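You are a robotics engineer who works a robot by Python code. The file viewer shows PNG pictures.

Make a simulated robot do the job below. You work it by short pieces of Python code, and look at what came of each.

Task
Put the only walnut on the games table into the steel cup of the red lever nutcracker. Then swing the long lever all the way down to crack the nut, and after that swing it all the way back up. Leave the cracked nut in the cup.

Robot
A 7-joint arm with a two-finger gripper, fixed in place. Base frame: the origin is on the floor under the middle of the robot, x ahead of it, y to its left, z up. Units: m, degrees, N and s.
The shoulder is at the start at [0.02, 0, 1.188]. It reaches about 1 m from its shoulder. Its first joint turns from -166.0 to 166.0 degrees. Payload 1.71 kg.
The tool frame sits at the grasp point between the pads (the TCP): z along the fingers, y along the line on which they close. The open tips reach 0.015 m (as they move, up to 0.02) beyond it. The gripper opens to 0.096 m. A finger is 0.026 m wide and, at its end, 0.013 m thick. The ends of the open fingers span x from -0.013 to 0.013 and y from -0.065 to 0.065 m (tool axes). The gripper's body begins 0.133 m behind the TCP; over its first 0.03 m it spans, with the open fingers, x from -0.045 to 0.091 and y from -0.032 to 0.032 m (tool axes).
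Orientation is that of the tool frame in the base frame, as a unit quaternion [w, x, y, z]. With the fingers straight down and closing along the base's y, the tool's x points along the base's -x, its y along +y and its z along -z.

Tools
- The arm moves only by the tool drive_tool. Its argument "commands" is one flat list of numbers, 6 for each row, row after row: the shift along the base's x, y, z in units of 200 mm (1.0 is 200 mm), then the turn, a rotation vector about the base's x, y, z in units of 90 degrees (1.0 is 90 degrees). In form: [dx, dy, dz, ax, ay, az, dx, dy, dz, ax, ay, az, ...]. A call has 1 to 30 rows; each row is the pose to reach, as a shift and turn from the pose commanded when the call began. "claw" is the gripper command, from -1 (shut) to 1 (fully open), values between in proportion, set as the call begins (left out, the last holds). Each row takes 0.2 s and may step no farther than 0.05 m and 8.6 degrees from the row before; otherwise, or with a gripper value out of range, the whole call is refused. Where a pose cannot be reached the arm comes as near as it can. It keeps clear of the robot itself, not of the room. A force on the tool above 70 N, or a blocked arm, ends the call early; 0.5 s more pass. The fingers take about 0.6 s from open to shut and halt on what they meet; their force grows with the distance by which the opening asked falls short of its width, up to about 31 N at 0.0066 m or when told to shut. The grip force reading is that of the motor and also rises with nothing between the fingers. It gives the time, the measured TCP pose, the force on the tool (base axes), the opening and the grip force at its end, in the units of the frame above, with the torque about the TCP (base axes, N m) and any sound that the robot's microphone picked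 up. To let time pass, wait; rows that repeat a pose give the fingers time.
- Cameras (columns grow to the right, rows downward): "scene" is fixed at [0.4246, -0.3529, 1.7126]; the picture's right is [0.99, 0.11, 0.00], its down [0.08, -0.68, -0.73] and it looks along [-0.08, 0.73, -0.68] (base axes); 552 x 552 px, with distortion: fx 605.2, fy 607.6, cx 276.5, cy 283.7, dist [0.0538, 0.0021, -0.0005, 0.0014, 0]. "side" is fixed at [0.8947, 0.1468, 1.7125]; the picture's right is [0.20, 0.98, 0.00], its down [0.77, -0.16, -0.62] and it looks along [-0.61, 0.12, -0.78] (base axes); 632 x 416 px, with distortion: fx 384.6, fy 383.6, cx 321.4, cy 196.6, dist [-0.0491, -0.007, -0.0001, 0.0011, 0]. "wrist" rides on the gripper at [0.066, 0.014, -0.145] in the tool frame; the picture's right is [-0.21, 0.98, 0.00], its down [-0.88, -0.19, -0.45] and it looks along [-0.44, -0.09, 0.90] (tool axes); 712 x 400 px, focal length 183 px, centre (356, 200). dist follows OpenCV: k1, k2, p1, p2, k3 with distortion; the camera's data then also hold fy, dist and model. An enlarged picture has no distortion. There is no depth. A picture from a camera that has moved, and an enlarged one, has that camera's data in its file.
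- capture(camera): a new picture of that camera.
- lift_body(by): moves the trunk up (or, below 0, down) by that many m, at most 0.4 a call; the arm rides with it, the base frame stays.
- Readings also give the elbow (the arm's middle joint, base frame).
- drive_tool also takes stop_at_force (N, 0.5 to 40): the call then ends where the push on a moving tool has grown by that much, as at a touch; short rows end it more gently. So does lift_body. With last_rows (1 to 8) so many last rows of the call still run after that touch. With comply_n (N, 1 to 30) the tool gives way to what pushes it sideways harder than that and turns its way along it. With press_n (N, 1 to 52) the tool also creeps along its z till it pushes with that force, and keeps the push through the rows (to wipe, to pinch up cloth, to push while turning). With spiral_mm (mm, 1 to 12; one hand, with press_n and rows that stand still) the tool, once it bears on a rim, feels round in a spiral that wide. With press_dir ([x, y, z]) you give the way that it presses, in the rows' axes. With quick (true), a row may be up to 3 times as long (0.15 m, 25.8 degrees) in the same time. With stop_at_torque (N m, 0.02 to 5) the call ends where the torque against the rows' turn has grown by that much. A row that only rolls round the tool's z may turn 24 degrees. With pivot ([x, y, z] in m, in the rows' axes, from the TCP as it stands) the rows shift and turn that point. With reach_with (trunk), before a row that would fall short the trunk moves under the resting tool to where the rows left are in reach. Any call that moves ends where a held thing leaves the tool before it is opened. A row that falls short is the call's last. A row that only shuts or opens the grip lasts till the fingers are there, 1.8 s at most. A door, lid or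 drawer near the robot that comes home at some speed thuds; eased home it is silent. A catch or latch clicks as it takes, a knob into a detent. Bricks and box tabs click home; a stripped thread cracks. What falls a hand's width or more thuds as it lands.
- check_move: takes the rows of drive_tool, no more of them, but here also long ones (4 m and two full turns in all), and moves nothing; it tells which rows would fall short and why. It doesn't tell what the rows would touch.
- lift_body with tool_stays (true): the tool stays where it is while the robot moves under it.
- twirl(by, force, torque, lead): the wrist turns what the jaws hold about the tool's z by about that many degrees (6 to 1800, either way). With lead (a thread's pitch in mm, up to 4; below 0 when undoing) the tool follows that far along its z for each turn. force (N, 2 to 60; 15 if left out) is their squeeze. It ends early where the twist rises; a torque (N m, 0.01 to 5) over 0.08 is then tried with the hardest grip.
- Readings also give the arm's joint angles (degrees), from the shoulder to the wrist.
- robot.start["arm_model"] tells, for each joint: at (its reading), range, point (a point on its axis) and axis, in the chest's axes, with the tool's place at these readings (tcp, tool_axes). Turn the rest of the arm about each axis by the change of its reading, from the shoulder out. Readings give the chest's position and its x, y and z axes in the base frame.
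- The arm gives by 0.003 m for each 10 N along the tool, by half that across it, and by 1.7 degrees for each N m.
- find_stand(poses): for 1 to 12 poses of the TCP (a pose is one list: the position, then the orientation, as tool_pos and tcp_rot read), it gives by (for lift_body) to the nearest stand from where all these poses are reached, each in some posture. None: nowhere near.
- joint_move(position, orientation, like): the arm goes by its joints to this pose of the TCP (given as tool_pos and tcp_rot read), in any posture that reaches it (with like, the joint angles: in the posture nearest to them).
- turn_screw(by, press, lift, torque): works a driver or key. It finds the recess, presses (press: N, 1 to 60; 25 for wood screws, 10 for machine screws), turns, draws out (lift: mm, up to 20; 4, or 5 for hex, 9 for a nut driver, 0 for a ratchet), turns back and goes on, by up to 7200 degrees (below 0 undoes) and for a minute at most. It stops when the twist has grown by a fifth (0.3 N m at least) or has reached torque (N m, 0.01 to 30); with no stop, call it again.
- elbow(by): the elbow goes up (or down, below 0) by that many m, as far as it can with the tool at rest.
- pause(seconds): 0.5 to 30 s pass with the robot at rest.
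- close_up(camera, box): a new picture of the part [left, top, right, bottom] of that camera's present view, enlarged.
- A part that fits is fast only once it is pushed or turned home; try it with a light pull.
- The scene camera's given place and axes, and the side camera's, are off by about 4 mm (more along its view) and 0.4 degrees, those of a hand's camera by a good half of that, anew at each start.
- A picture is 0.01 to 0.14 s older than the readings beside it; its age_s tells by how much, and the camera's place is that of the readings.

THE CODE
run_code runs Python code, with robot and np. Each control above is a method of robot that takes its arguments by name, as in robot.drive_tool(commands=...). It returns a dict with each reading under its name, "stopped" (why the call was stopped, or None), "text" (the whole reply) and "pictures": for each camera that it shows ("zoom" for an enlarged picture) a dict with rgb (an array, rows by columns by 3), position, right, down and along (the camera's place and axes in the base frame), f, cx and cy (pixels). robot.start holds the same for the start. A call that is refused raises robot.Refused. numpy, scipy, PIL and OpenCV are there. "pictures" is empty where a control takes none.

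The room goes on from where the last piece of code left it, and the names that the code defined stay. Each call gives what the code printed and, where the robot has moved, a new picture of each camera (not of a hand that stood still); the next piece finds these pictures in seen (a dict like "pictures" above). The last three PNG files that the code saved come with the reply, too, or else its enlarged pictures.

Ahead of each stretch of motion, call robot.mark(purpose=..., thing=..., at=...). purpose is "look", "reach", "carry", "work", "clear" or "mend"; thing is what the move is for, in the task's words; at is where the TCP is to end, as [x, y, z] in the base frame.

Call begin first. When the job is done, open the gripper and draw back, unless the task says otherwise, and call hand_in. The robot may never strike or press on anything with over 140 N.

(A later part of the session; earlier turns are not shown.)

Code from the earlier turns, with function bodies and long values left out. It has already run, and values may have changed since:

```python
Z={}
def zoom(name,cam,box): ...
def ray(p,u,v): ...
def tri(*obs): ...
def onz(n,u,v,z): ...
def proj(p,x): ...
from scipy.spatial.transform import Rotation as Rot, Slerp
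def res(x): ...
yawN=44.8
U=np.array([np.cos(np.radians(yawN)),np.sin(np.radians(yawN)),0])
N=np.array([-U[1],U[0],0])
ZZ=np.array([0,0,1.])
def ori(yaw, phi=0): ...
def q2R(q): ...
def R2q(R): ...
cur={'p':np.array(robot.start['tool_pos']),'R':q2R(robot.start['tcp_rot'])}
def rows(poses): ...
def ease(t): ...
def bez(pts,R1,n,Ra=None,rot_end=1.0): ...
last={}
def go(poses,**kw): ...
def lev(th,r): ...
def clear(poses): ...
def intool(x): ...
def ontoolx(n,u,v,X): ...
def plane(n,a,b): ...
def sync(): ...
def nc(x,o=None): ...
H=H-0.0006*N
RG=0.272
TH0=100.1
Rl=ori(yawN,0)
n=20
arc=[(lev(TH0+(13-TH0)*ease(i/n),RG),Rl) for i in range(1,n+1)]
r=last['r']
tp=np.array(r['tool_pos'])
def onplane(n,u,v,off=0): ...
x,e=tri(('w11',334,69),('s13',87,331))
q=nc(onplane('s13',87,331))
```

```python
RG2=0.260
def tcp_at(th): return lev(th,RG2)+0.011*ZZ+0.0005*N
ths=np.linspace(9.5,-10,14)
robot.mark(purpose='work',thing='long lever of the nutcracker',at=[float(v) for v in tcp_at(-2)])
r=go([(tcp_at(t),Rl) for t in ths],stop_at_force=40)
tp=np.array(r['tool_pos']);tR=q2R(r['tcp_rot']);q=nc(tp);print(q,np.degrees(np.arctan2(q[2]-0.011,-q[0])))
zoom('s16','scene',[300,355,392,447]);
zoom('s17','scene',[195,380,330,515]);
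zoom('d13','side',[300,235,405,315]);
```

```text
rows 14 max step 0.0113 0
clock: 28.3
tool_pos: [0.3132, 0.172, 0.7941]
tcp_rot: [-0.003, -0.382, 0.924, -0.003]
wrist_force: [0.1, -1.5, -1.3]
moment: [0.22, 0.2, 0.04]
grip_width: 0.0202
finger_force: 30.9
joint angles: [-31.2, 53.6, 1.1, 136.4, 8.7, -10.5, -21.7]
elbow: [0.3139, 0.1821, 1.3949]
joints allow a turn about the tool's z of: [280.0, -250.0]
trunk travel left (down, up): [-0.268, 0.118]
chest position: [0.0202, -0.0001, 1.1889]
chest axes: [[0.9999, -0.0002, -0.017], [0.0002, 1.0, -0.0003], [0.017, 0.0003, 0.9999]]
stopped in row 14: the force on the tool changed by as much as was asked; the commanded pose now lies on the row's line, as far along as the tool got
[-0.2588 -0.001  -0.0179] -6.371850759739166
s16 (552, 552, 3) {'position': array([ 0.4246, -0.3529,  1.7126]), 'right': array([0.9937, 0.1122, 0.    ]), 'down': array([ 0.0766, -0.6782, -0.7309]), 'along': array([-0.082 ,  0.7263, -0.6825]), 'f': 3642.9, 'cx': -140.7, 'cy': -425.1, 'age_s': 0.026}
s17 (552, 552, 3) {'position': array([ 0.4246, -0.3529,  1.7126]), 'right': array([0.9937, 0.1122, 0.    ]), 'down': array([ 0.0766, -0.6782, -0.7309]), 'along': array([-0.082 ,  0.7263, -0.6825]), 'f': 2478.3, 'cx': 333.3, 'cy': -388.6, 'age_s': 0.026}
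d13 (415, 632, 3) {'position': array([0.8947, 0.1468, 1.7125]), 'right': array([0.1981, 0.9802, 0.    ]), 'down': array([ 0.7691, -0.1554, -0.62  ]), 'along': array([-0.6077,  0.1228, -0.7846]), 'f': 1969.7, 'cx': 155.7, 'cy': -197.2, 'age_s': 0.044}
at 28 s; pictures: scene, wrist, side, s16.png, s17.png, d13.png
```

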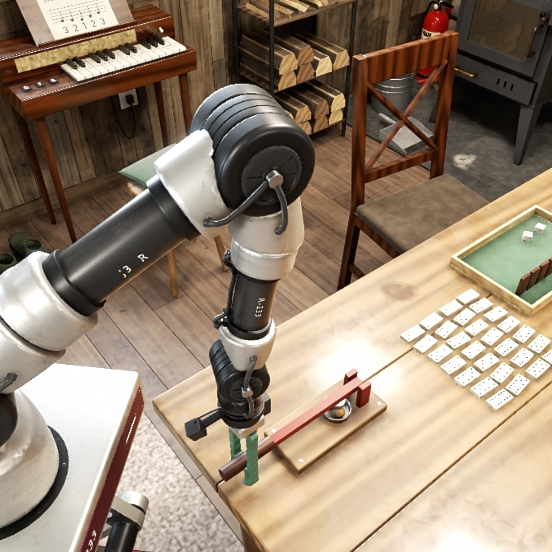

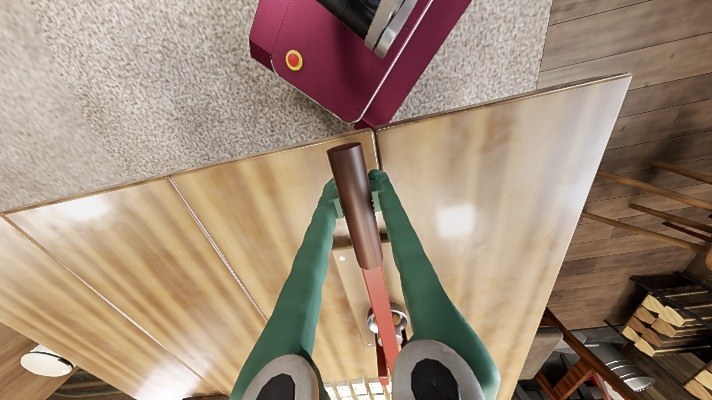

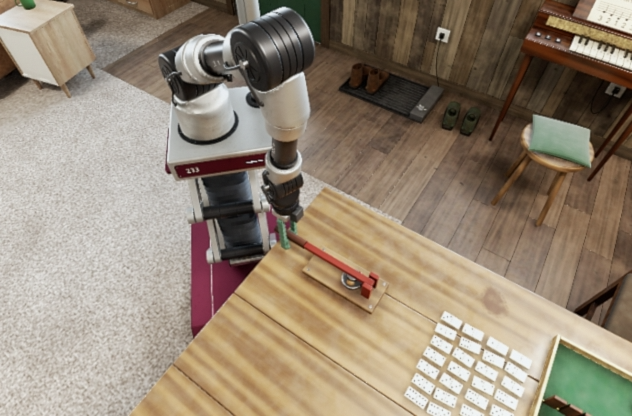

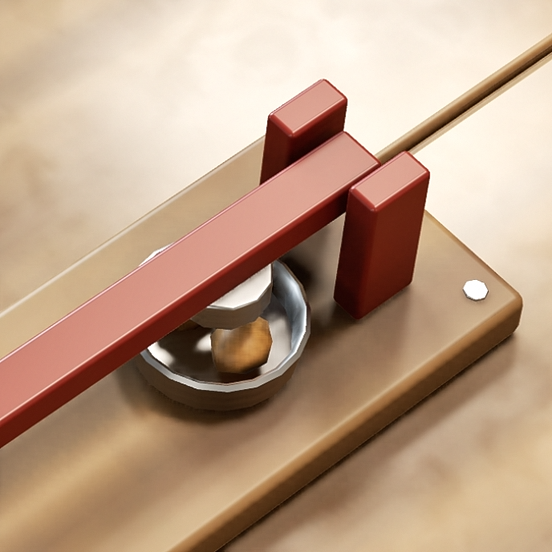

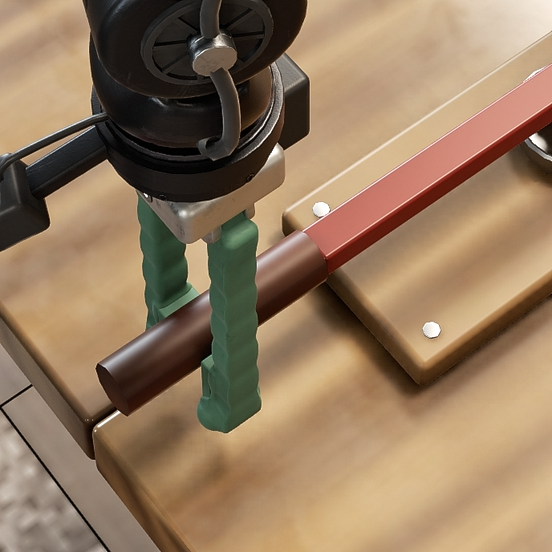

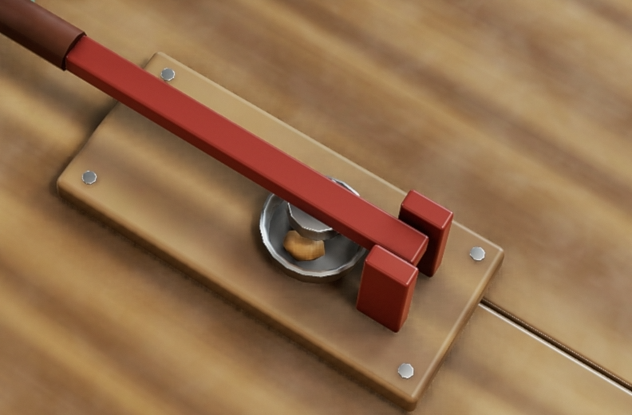

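```python
zoom('w13','wrist',[290,120,430,280]);
zoom('w14','wrist',[345,285,430,355]);
q=nc(onplane('s17',112,388));print(q,np.degrees(np.arctan2(q[2],-q[0])),np.hypot(q[0],q[2]))
q=nc(onplane('s15',108,394));print('before',q,np.degrees(np.arctan2(q[2],-q[0])),np.hypot(q[0],q[2]))
x,e=tri((seen['wrist'],343.5,147.5),('s17',112,388));q=nc(x);print('tip',q,intool(x),e,np.degrees(np.arctan2(q[2],-q[0])))
# lever near top edge in scene pictures
a=nc(onplane('s16',348,190,-0.008));b=nc(onplane('s16',0,417,-0.008));c=nc(onplane('s17',330,259,-0.008));print(a,b,c,np.degrees(np.arctan2(c[2]-a[2],a[0]-c[0])))
zoom('d14','side',[260,205,350,275]);
```

```text
w13 (400, 712, 3) {'position': array([0.2578, 0.1363, 0.9396]), 'right': array([-0.5448,  0.8385, -0.0042]), 'down': array([0.7531, 0.4915, 0.4374]), 'along': array([ 0.3689,  0.2352, -0.8993]), 'f': 457.3, 'cx': 346.0, 'cy': 200.0, 'age_s': 0.03}
w14 (400, 712, 3) {'position': array([0.2578, 0.1363, 0.9396]), 'right': array([-0.5448,  0.8385, -0.0042]), 'down': array([0.7531, 0.4915, 0.4374]), 'along': array([ 0.3689,  0.2352, -0.8993]), 'f': 1045.2, 'cx': 176.0, 'cy': -485.7, 'age_s': 0.03}
[-0.3036  0.      0.0066] 1.2522862370910548 0.3036694196680799
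before [-0.2986  0.      0.0584] 11.073280384846871 0.3042586944333028
tip [-0.304  -0.0001  0.0068] [ 0.0454  0.001  -0.0244] [0.0003, 0.0003] 1.2895375123814556
[-0.0081 -0.008   0.005 ] [-0.1468 -0.008   0.0121] [-0.2    -0.008   0.0073] 0.6729686391122826
d14 (415, 632, 3) {'position': array([0.8947, 0.1468, 1.7125]), 'right': array([0.1981, 0.9802, 0.    ]), 'down': array([ 0.7691, -0.1554, -0.62  ]), 'along': array([-0.6077,  0.1228, -0.7846]), 'f': 2265.1, 'cx': 413.0, 'cy': -49.9, 'age_s': 0.044}
at 28 s; pictures: w13.png, w14.png, d14.png
```

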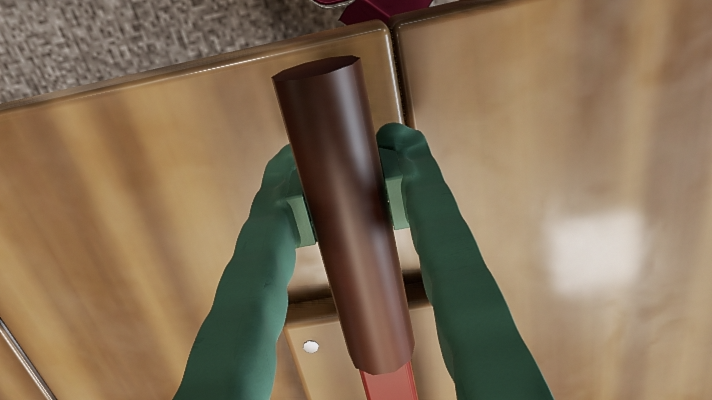

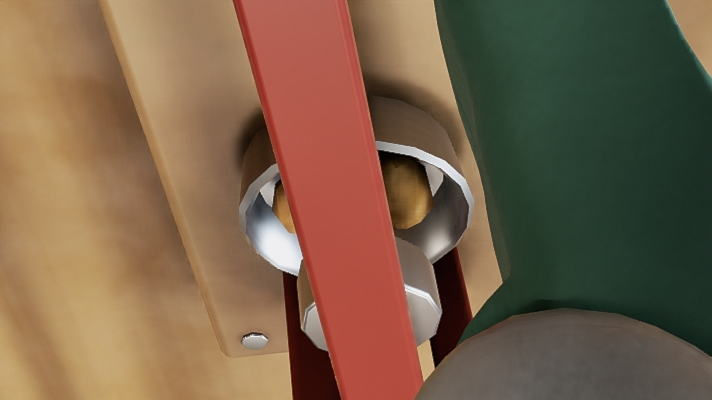

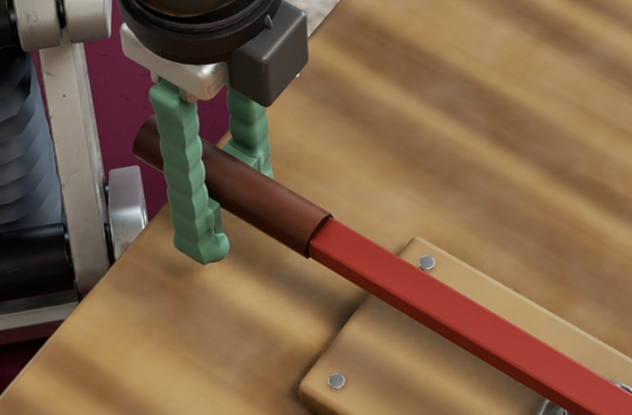

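```python
cur['R']=Rl
p0=cur['p'].copy()
robot.mark(purpose='work',thing='long lever of the nutcracker',at=[float(v) for v in p0-0.006*ZZ])
r=go([(p0-ZZ*0.003*i,Rl) for i in range(1,8)],stop_at_force=14)
tp=np.array(r['tool_pos']);tR=q2R(r['tcp_rot']);print(nc(tp))
zoom('s18','scene',[195,380,330,515]);
zoom('s19','scene',[300,355,392,447]);
zoom('w15','wrist',[290,120,430,280]);
```

```text
rows 7 max step 0.003 0
clock: 29.6
tool_pos: [0.3124, 0.1718, 0.7926]
tcp_rot: [0.001, -0.383, 0.924, 0.0]
wrist_force: [-1.6, -0.7, -1.1]
moment: [0.36, 0.28, -0.02]
grip_width: 0.0202
finger_force: 31.0
joint angles: [-30.8, 54.1, 1.3, 136.4, 8.5, -11.5, -21.7]
elbow: [0.3194, 0.1791, 1.3954]
joints allow a turn about the tool's z of: [280.0, -250.0]
trunk travel left (down, up): [-0.268, 0.118]
chest position: [0.0198, -0.0004, 1.189]
chest axes: [[0.9999, -0.0002, -0.0167], [0.0002, 1.0, 0.0], [0.0167, 0.0, 0.9999]]
stopped in row 4: the force on the tool changed by as much as was asked; the commanded pose now lies on the row's line, as far along as the tool got
[-0.2595 -0.0006 -0.0194]
s18 (552, 552, 3) {'position': array([ 0.4246, -0.3529,  1.7126]), 'right': array([0.9937, 0.1122, 0.    ]), 'down': array([ 0.0766, -0.6782, -0.7309]), 'along': array([-0.082 ,  0.7263, -0.6825]), 'f': 2478.3, 'cx': 333.3, 'cy': -388.6, 'age_s': 0.027}
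s19 (552, 552, 3) {'position': array([ 0.4246, -0.3529,  1.7126]), 'right': array([0.9937, 0.1122, 0.    ]), 'down': array([ 0.0766, -0.6782, -0.7309]), 'along': array([-0.082 ,  0.7263, -0.6825]), 'f': 3642.9, 'cx': -140.7, 'cy': -425.1, 'age_s': 0.027}
w15 (400, 712, 3) {'position': array([0.2588, 0.1366, 0.9363]), 'right': array([-0.5458,  0.8379, -0.0005]), 'down': array([0.7498, 0.4888, 0.446 ]), 'along': array([ 0.374 ,  0.2432, -0.895 ]), 'f': 457.3, 'cx': 346.0, 'cy': 200.0, 'age_s': 0.031}
at 30 s; pictures: scene, wrist, side, s18.png, s19.png, w15.png
```

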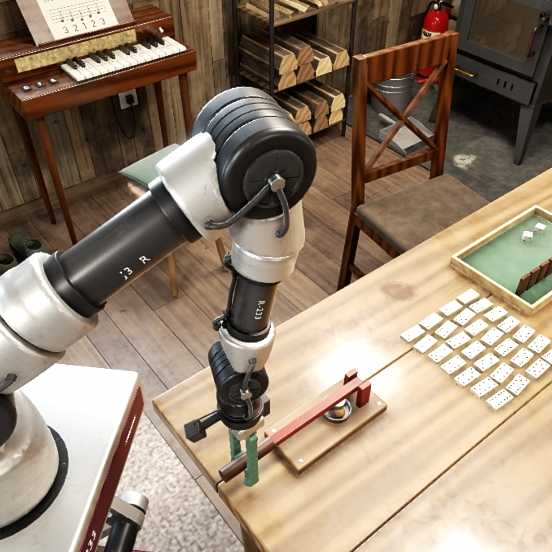

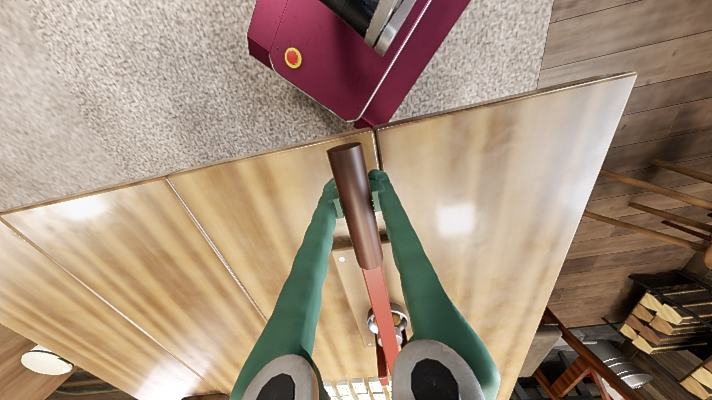

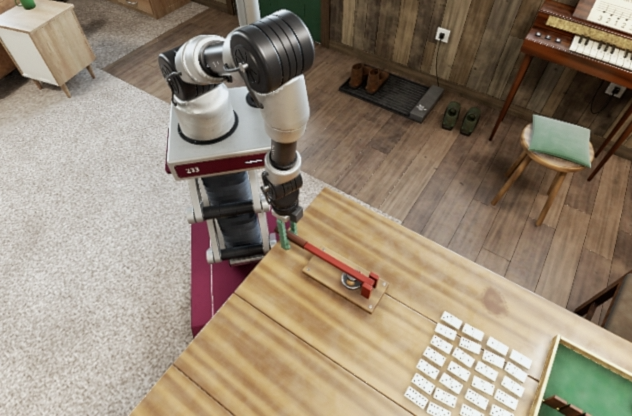

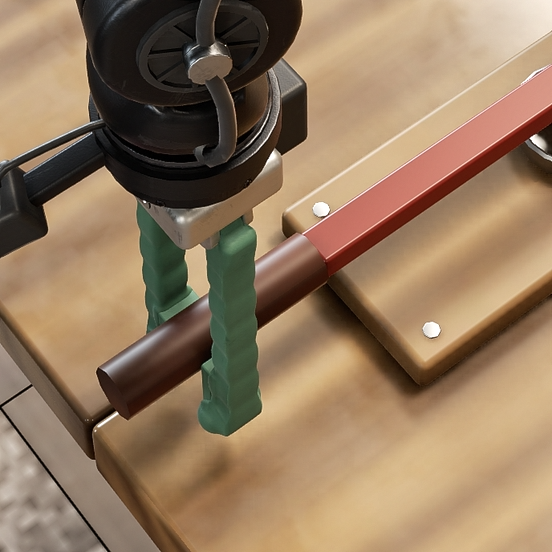

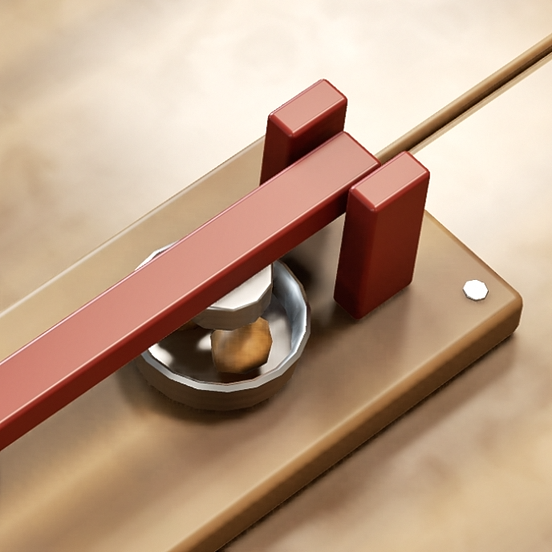

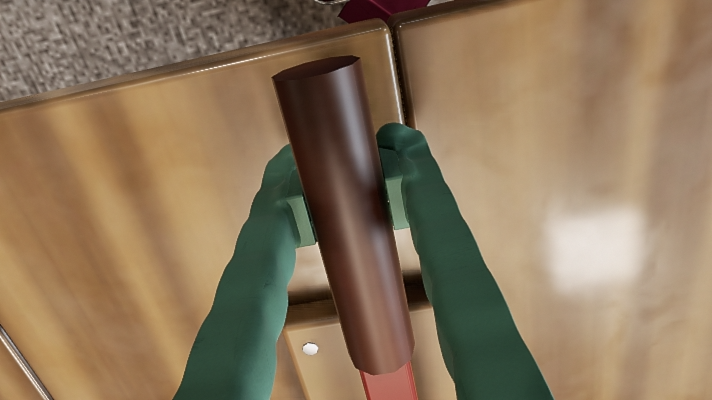

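```python
piv=np.array([-0.009,0,-0.0233])
cur['R']=Rl
q=nc(cur['p']+Rl.apply(piv));th1=np.degrees(np.arctan2(q[2],-q[0]));r1=np.hypot(q[0],q[2]);print(q,th1,r1)
def up_pose(th,piv=piv,r=r1):
    R=ori(yawN,-18*(th-th1)/(100-th1));return (lev(th,r)-R.apply(piv),R)
chk=robot.check_move(commands=rows([up_pose(t) for t in np.linspace(5,104,20)]))['text'];print(chk)
if 'every row is in reach' in chk:
    robot.mark(purpose='work',thing='long lever of the nutcracker',at=[float(v) for v in up_pose(100.2)[0]])
    n=12
    r=go([up_pose(th1+(55-th1)*ease(i/n)) for i in range(1,n+1)])
    tp=np.array(r['tool_pos']);tR=q2R(r['tcp_rot']);print(nc(tp),nc(cur['p']))
    zoom('s20','scene',[240,240,400,430]);
    zoom('w16','wrist',[290,120,430,300]);
    zoom('d15','side',[290,170,420,310]);
```

```text
[-0.2505 -0.0006  0.0039] 0.8919380289255531 0.25053597713840303
rows 20 max step 0.0229 0.95
every row is in reach
rows 12 max step 0.0306 1.27
clock: 32.3
tool_pos: [0.3826, 0.2419, 0.9985]
tcp_rot: [-0.082, -0.38, 0.921, -0.036]
wrist_force: [-6.7, -8.8, 10.6]
moment: [0.04, 0.04, 0.04]
grip_width: 0.0208
finger_force: 30.9
joint angles: [-44.0, 31.6, -9.9, 113.9, 4.0, 44.4, -12.7]
elbow: [0.1982, 0.163, 1.5089]
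joints allow a turn about the tool's z of: [240.0, -220.0]
trunk travel left (down, up): [-0.268, 0.118]
chest position: [0.0184, -0.0001, 1.1879]
chest axes: [[0.9999, -0.0002, -0.0155], [0.0002, 1.0, 0.0009], [0.0155, -0.0009, 0.9999]]
[-0.1603 -0.0003  0.1865] [-0.1565 -0.      0.1838]
s20 (552, 552, 3) {'position': array([ 0.4246, -0.3529,  1.7126]), 'right': array([0.9937, 0.1122, 0.    ]), 'down': array([ 0.0766, -0.6782, -0.7309]), 'along': array([-0.082 ,  0.7263, -0.6825]), 'f': 1769.0, 'cx': 149.4, 'cy': 127.1, 'age_s': 0.045}
w16 (400, 712, 3) {'position': array([0.3464, 0.2257, 1.1524]), 'right': array([-0.546 ,  0.8368, -0.0401]), 'down': array([0.7974, 0.5337, 0.2814]), 'along': array([ 0.2569,  0.1216, -0.9588]), 'f': 406.5, 'cx': 347.1, 'cy': 177.8, 'age_s': 0.017}
d15 (415, 632, 3) {'position': array([0.8947, 0.1468, 1.7125]), 'right': array([0.1981, 0.9802, 0.    ]), 'down': array([ 0.7691, -0.1554, -0.62  ]), 'along': array([-0.6077,  0.1228, -0.7846]), 'f': 1129.6, 'cx': 216.5, 'cy': 78.4, 'age_s': 0.031}
at 32 s; pictures: scene, wrist, side, s20.png, w16.png, d15.png
```

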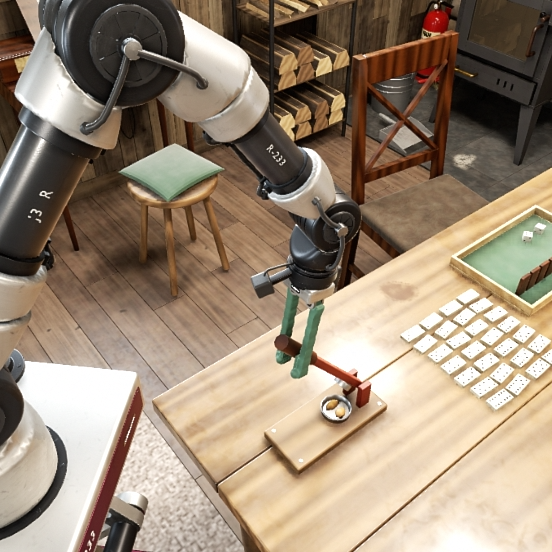

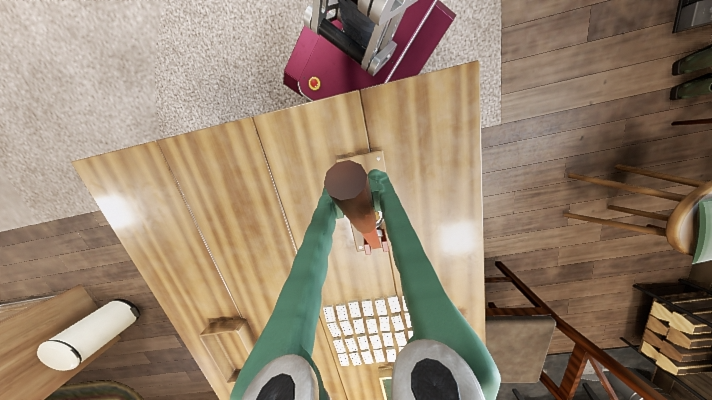

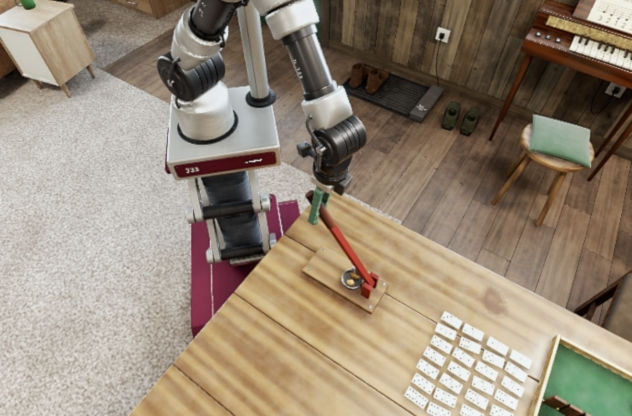

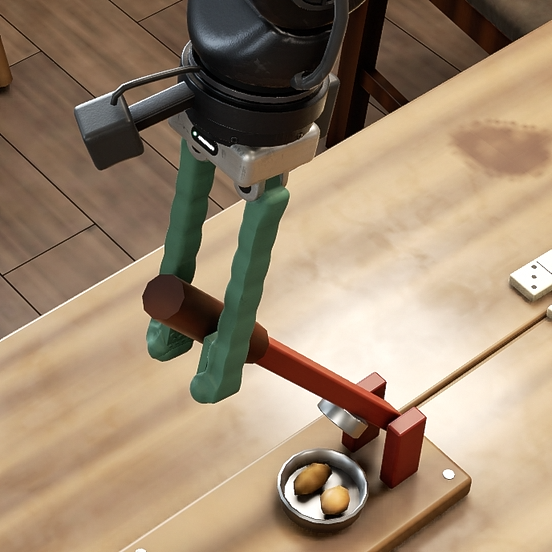

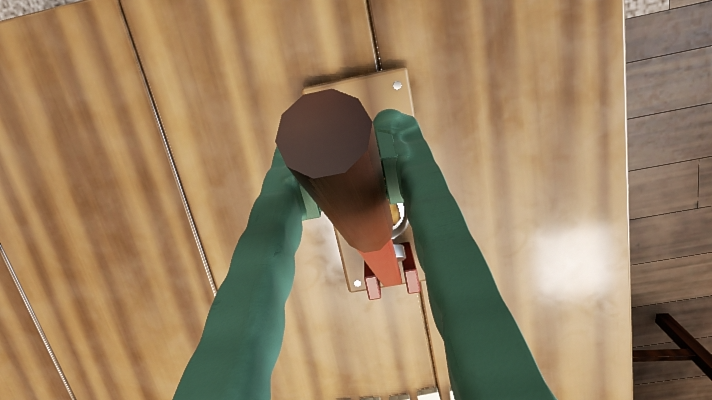

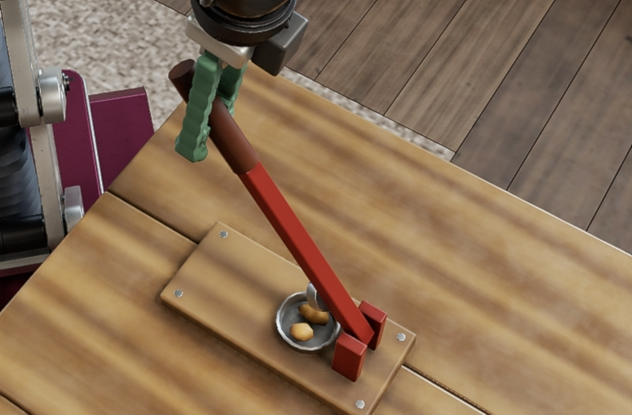

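```python
x,e=tri(('w16',324,133),('s20',162,298));q=nc(x);th2=np.degrees(np.arctan2(q[2],-q[0]));t2=intool(x);print(q,th2,t2,e)
d2=tR.inv().apply((H-x)/np.linalg.norm(H-x))
t1=np.array([0.0454,0,-0.0244]);a1=np.radians(1.29-0.4);d1=np.array([-np.cos(a1),0,np.sin(a1)])
print('alpha',np.degrees(np.arctan2(d2[2],-d2[0])))
# fixed point of the planar rigid motion of the lever in the tool frame
c=lambda v:v[0]+1j*v[2]
rot=c(d2)/c(d1);rot/=abs(rot);fp=(c(t2)-rot*c(t1))/(1-rot);print('pivot',fp)
for s in (0.04,0.045,0.05,0.055): print(s,t2+s*d2)
print(nc(tp+tR.apply([fp.real,0,fp.imag])))
```

```text
[-0.1825  0.0008  0.2408] 52.82927689153412 [ 0.0316  0.001  -0.0494] [0.0006, 0.0006]
alpha 42.559657323264524
pivot (0.005605876959255016-0.018737192983146352j)
0.04 [ 0.0021  0.001  -0.0224]
0.045 [-0.0016  0.001  -0.019 ]
0.05 [-0.0053  0.001  -0.0156]
0.055 [-0.0089  0.001  -0.0122]
[-0.1625 -0.0002  0.2059]
at 32 s; pictures: none, as the robot has not moved
```

```python
piv2=np.array([0.001,0,-0.0215])
q=nc(tp+tR.apply(piv2));th2=np.degrees(np.arctan2(q[2],-q[0]));r2=np.hypot(q[0],q[2]);print(th2,r2)
n=10
r=go([up_pose(th2+2+(96-th2-2)*ease(i/n),piv2,r2-0.001*i/n) for i in range(1,n+1)])
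tp=np.array(r['tool_pos']);tR=q2R(r['tcp_rot']);print(nc(tp),nc(cur['p']))
zoom('s21','scene',[335,200,445,310]);
zoom('w17','wrist',[270,130,450,330]);
```

```text
52.85330483773369 0.26073983754067326
rows 10 max step 0.0285 1.15
clock: 34.8
tool_pos: [0.5113, 0.3704, 1.0484]
tcp_rot: [-0.15, -0.376, 0.912, -0.063]
wrist_force: [-1.2, -3.4, 1.0]
moment: [-0.29, 0.43, -0.05]
grip_width: 0.0208
finger_force: 31.1
joint angles: [-43.4, 55.4, -9.9, 56.0, 4.8, 86.9, -9.3]
elbow: [0.2825, 0.2393, 1.3843]
joints allow a turn about the tool's z of: [200.0, -180.0]
trunk travel left (down, up): [-0.268, 0.118]
chest position: [0.0197, 0.0005, 1.1886]
chest axes: [[0.9999, -0.0002, -0.0165], [0.0002, 1.0, 0.0002], [0.0165, -0.0002, 0.9999]]
[0.0216 0.0002 0.2364] [0.0217 0.     0.2375]
s21 (552, 552, 3) {'position': array([ 0.4246, -0.3529,  1.7126]), 'right': array([0.9937, 0.1122, 0.    ]), 'down': array([ 0.0766, -0.6782, -0.7309]), 'along': array([-0.082 ,  0.7263, -0.6825]), 'f': 3053.8, 'cx': -294.2, 'cy': 419.6, 'age_s': 0.037}
w17 (400, 712, 3) {'position': array([0.4919, 0.371 , 1.207 ]), 'right': array([-0.5519,  0.8312, -0.0669]), 'down': array([0.8197, 0.5555, 0.1394]), 'along': array([ 0.153 ,  0.0222, -0.988 ]), 'f': 365.8, 'cx': 348.0, 'cy': 140.0, 'age_s': 0.041}
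at 35 s; pictures: scene, wrist, side, s21.png, w17.png
```

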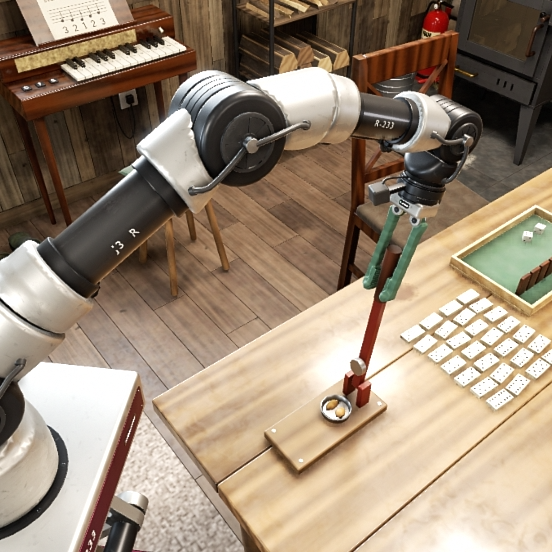

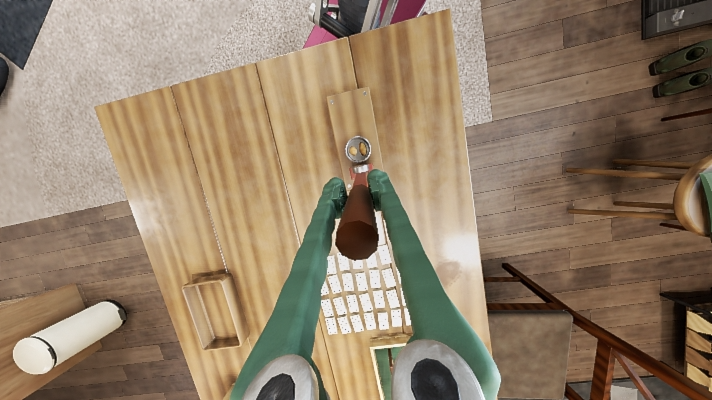

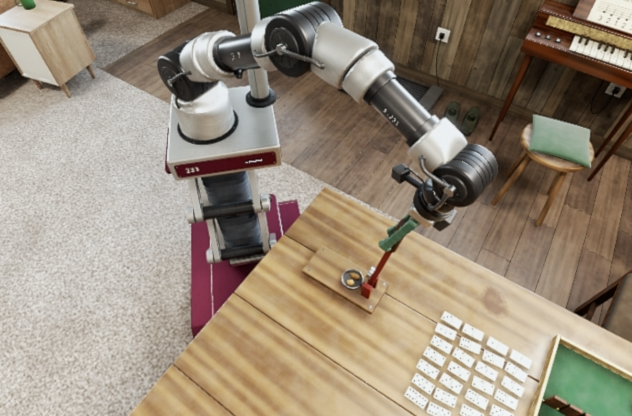

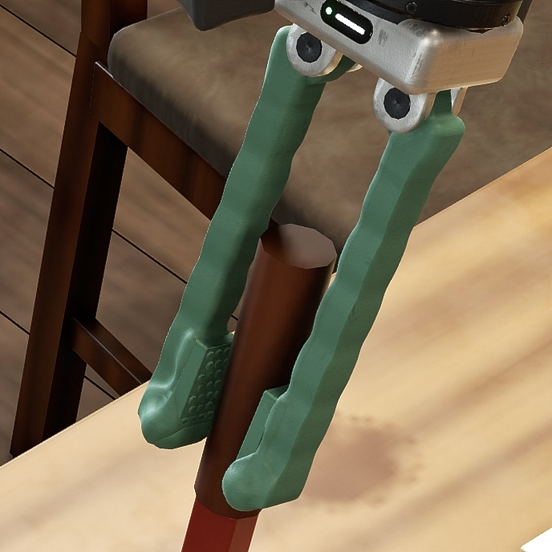

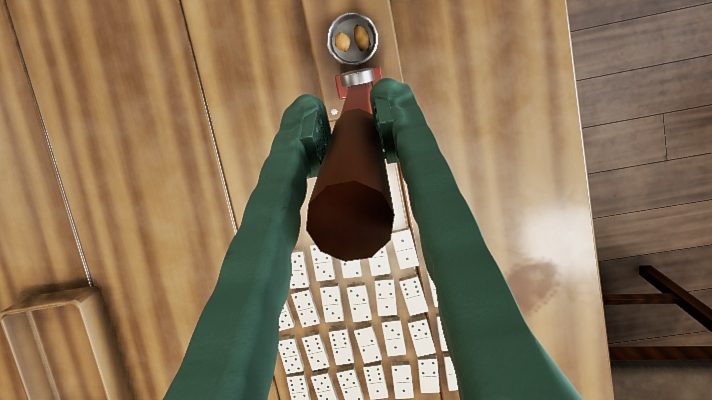

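```python
x,e=tri(('w17',350.5,221),('s21',298,246));q=nc(x);th3=np.degrees(np.arctan2(q[2],-q[0]));print(q,th3,e)
def about(d):
    Q=Rot.from_rotvec(N*d,degrees=True);return (H+Q.apply(cur['p']-H),Q*cur['R'])
dmax=100.2-th3+2.2
seat=[about(d) for d in np.linspace(0,dmax,7)[1:]]
print([nc(p) for p,_ in seat])
chk=robot.check_move(commands=rows(seat))['text'];print(chk)
if 'every row is in reach' in chk:
    r=go(seat,stop_at_force=6)
    tp=np.array(r['tool_pos']);tR=q2R(r['tcp_rot']);print(nc(tp))
    zoom('s22','scene',[335,200,445,310]);print(proj('s22',onplane('s3',298,101)))
    zoom('w18','wrist',[270,130,450,330]);
```

```text
[0.0422 0.0018 0.2986] 98.05224610578053 [0.0004, 0.0004]
[array([ 0.0247, -0.    ,  0.2372]), array([ 0.0277, -0.    ,  0.2369]), array([ 0.0307, -0.    ,  0.2365]), array([ 0.0337, -0.    ,  0.2361]), array([0.0367, 0.    , 0.2356]), array([ 0.0397, -0.    ,  0.2352])]
rows 6 max step 0.003 0.72
every row is in reach
rows 6 max step 0.003 0.72
clock: 36.3
tool_pos: [0.519, 0.3782, 1.0484]
tcp_rot: [-0.167, -0.375, 0.909, -0.07]
wrist_force: [-1.4, -0.7, 0.5]
moment: [0.02, 0.4, -0.04]
grip_width: 0.0208
finger_force: 30.8
joint angles: [-42.8, 59.8, -9.7, 47.6, 4.8, 93.1, -8.9]
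elbow: [0.2933, 0.248, 1.3598]
joints allow a turn about the tool's z of: [200.0, -180.0]
trunk travel left (down, up): [-0.269, 0.117]
chest position: [0.0197, 0.0007, 1.1886]
chest axes: [[0.9999, -0.0001, -0.0165], [0.0001, 1.0, 0.0001], [0.0165, -0.0001, 0.9999]]
stopped in row 5: the force on the tool changed by as much as was asked; the commanded pose now lies on the row's line, as far along as the tool got
[0.0325 0.0003 0.2364]
s22 (552, 552, 3) {'position': array([ 0.4246, -0.3529,  1.7126]), 'right': array([0.9937, 0.1122, 0.    ]), 'down': array([ 0.0766, -0.6782, -0.7309]), 'along': array([-0.082 ,  0.7263, -0.6825]), 'f': 3053.8, 'cx': -294.2, 'cy': 419.6, 'age_s': 0.025}
[324.8695 234.7109]
w18 (400, 712, 3) {'position': array([0.5021, 0.3828, 1.2071]), 'right': array([-0.5536,  0.8295, -0.0749]), 'down': array([0.8232, 0.5586, 0.1016]), 'along': array([ 0.1261, -0.0054, -0.992 ]), 'f': 365.8, 'cx': 348.0, 'cy': 140.0, 'age_s': 0.03}
at 36 s; pictures: scene, wrist, side, s22.png, w18.png
```

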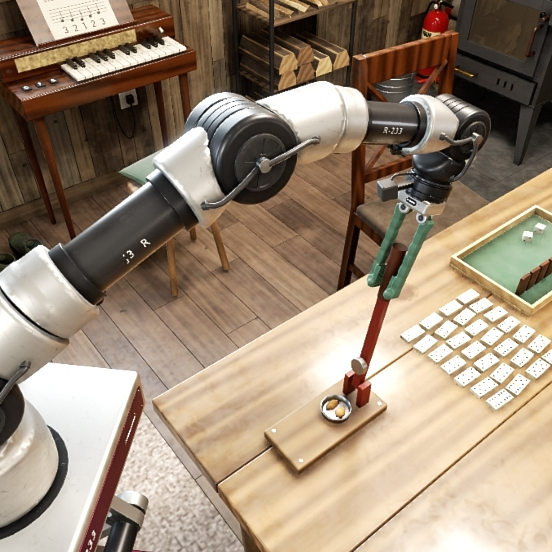

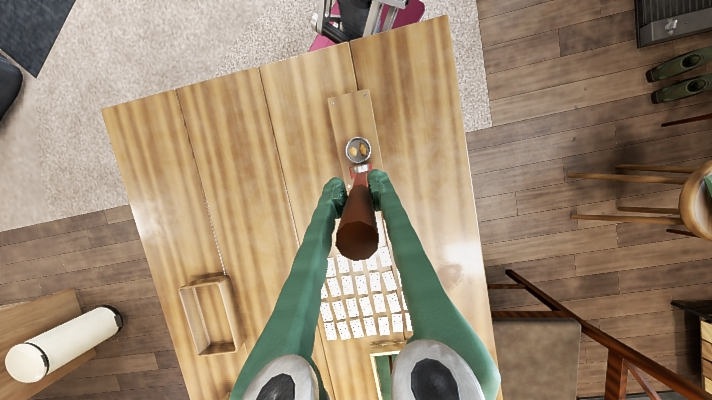

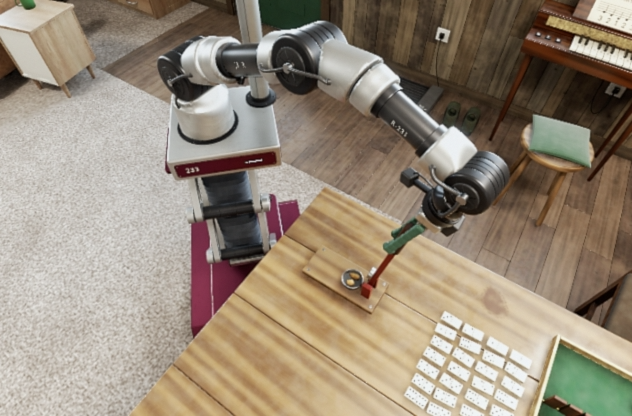

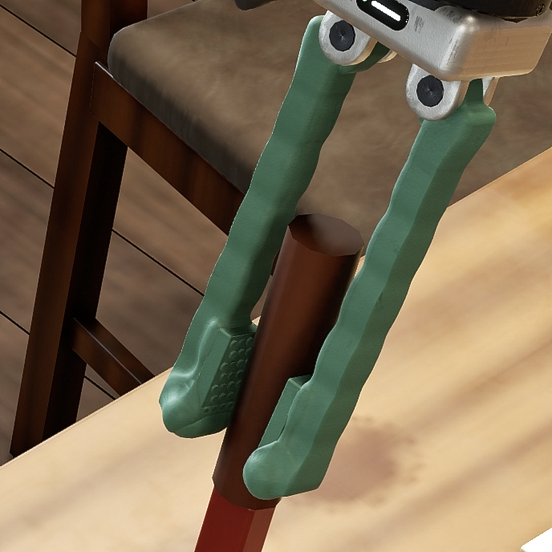

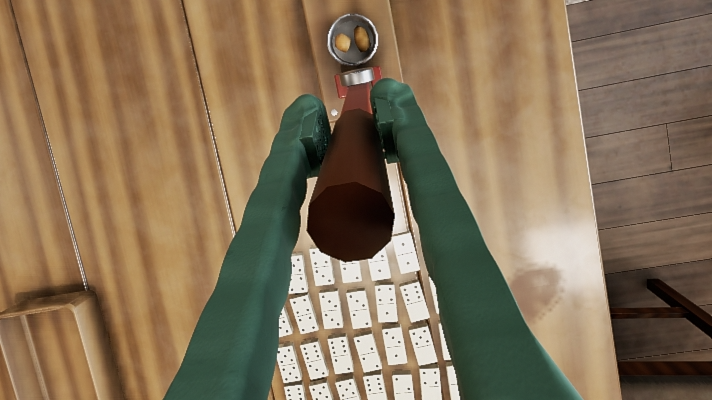

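```python
end=H-0.11*U+0.36*ZZ
robot.mark(purpose='clear',thing='long lever of the nutcracker',at=[float(v) for v in end])
go([(cur['p'],cur['R'])],claw=1)
if last['r']['grip_width']>0.06:
    go(bez([cur['p'],cur['p']-0.06*U+0.04*ZZ,end],Rl,9))
zoom('s23','scene',[335,200,445,310]);
zoom('s24','scene',[300,345,392,437]);
zoom('d16','side',[290,210,450,380]);
```

```text
rows 1 max step 0 0
clock: 37.3
tool_pos: [0.5191, 0.3788, 1.0492]
tcp_rot: [-0.163, -0.375, 0.91, -0.072]
wrist_force: [0.5, -1.2, -0.5]
mean force: [0.14, -0.34, 0.59]
moment: [-0.01, -0.01, 0.0]
grip_width: 0.0961
finger_force: 0.0
joint angles: [-43.1, 59.2, -9.8, 48.6, 4.6, 92.2, -8.7]
elbow: [0.2928, 0.2438, 1.3649]
joints allow a turn about the tool's z of: [200.0, -180.0]
trunk travel left (down, up): [-0.269, 0.117]
chest position: [0.0199, 0.0008, 1.1886]
chest axes: [[0.9999, -0.0001, -0.0168], [0.0001, 1.0, 0.0], [0.0168, 0.0, 0.9999]]
rows 9 max step 0.0328 3.62
clock: 39.6
tool_pos: [0.4195, 0.2766, 1.1711]
tcp_rot: [0.005, -0.382, 0.924, 0.001]
wrist_force: [0.2, -1.2, -0.2]
moment: [-0.01, 0.0, 0.02]
grip_width: 0.0961
finger_force: 0.0
joint angles: [-44.5, 16.5, -10.1, 102.6, 2.8, 59.7, -11.4]
elbow: [0.13, 0.0989, 1.5637]
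joints allow a turn about the tool's z of: [240.0, -170.0]
trunk travel left (down, up): [-0.269, 0.117]
chest position: [0.0198, 0.0009, 1.1886]
chest axes: [[0.9999, -0.0001, -0.0166], [0.0001, 1.0, -0.0002], [0.0166, 0.0002, 0.9999]]
s23 (552, 552, 3) {'position': array([ 0.4246, -0.3529,  1.7126]), 'right': array([0.9937, 0.1122, 0.    ]), 'down': array([ 0.0766, -0.6782, -0.7309]), 'along': array([-0.082 ,  0.7263, -0.6825]), 'f': 3053.8, 'cx': -294.2, 'cy': 419.6, 'age_s': 0.036}
s24 (552, 552, 3) {'position': array([ 0.4246, -0.3529,  1.7126]), 'right': array([0.9937, 0.1122, 0.    ]), 'down': array([ 0.0766, -0.6782, -0.7309]), 'along': array([-0.082 ,  0.7263, -0.6825]), 'f': 3639.7, 'cx': -140.7, 'cy': -364.7, 'age_s': 0.036}
d16 (415, 632, 3) {'position': array([0.8947, 0.1468, 1.7125]), 'right': array([0.1981, 0.9802, 0.    ]), 'down': array([ 0.7691, -0.1554, -0.62  ]), 'along': array([-0.6077,  0.1228, -0.7846]), 'f': 918.2, 'cx': 197.9, 'cy': -32.1, 'age_s': 0.022}
at 40 s; pictures: scene, wrist, side, s23.png, s24.png, d16.png
```

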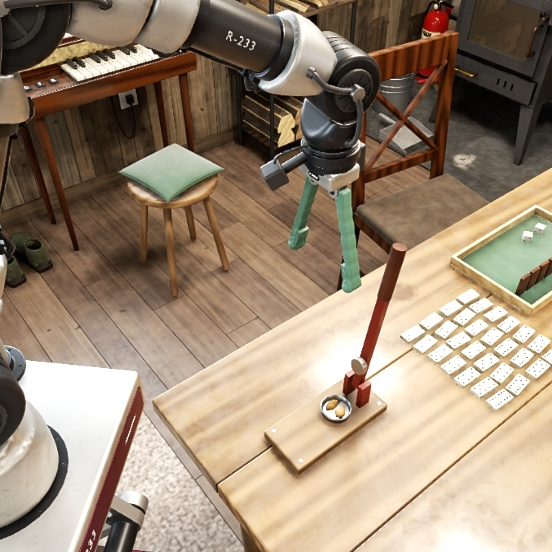

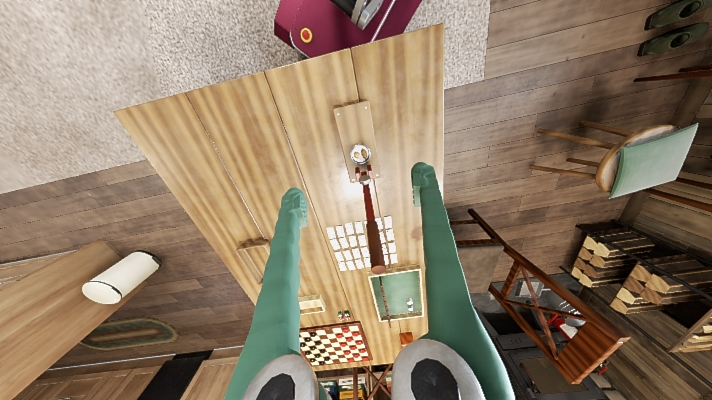

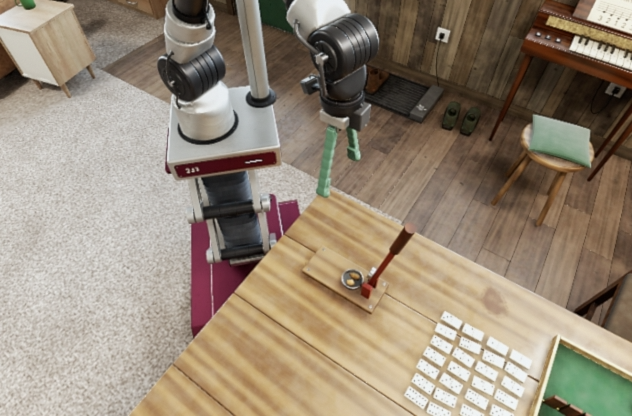

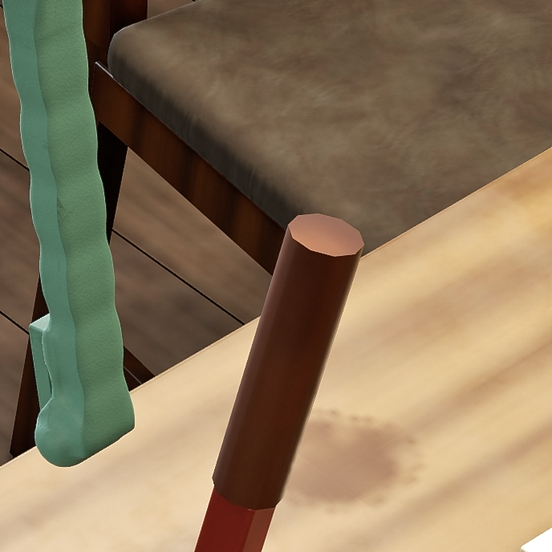

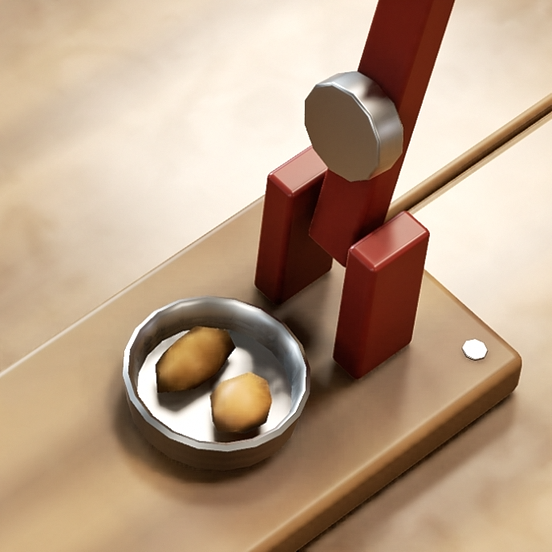

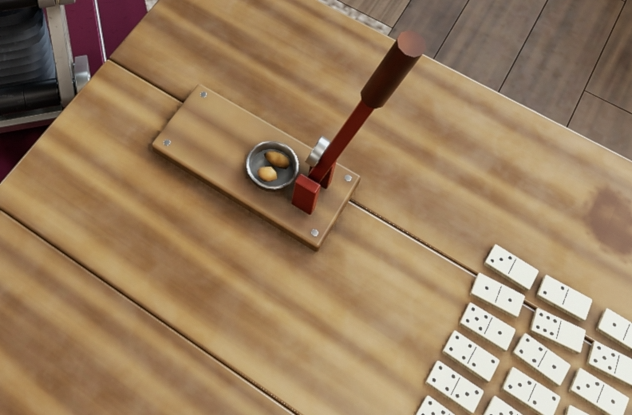

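Request:
hand_in()

```text
Handed in.
```

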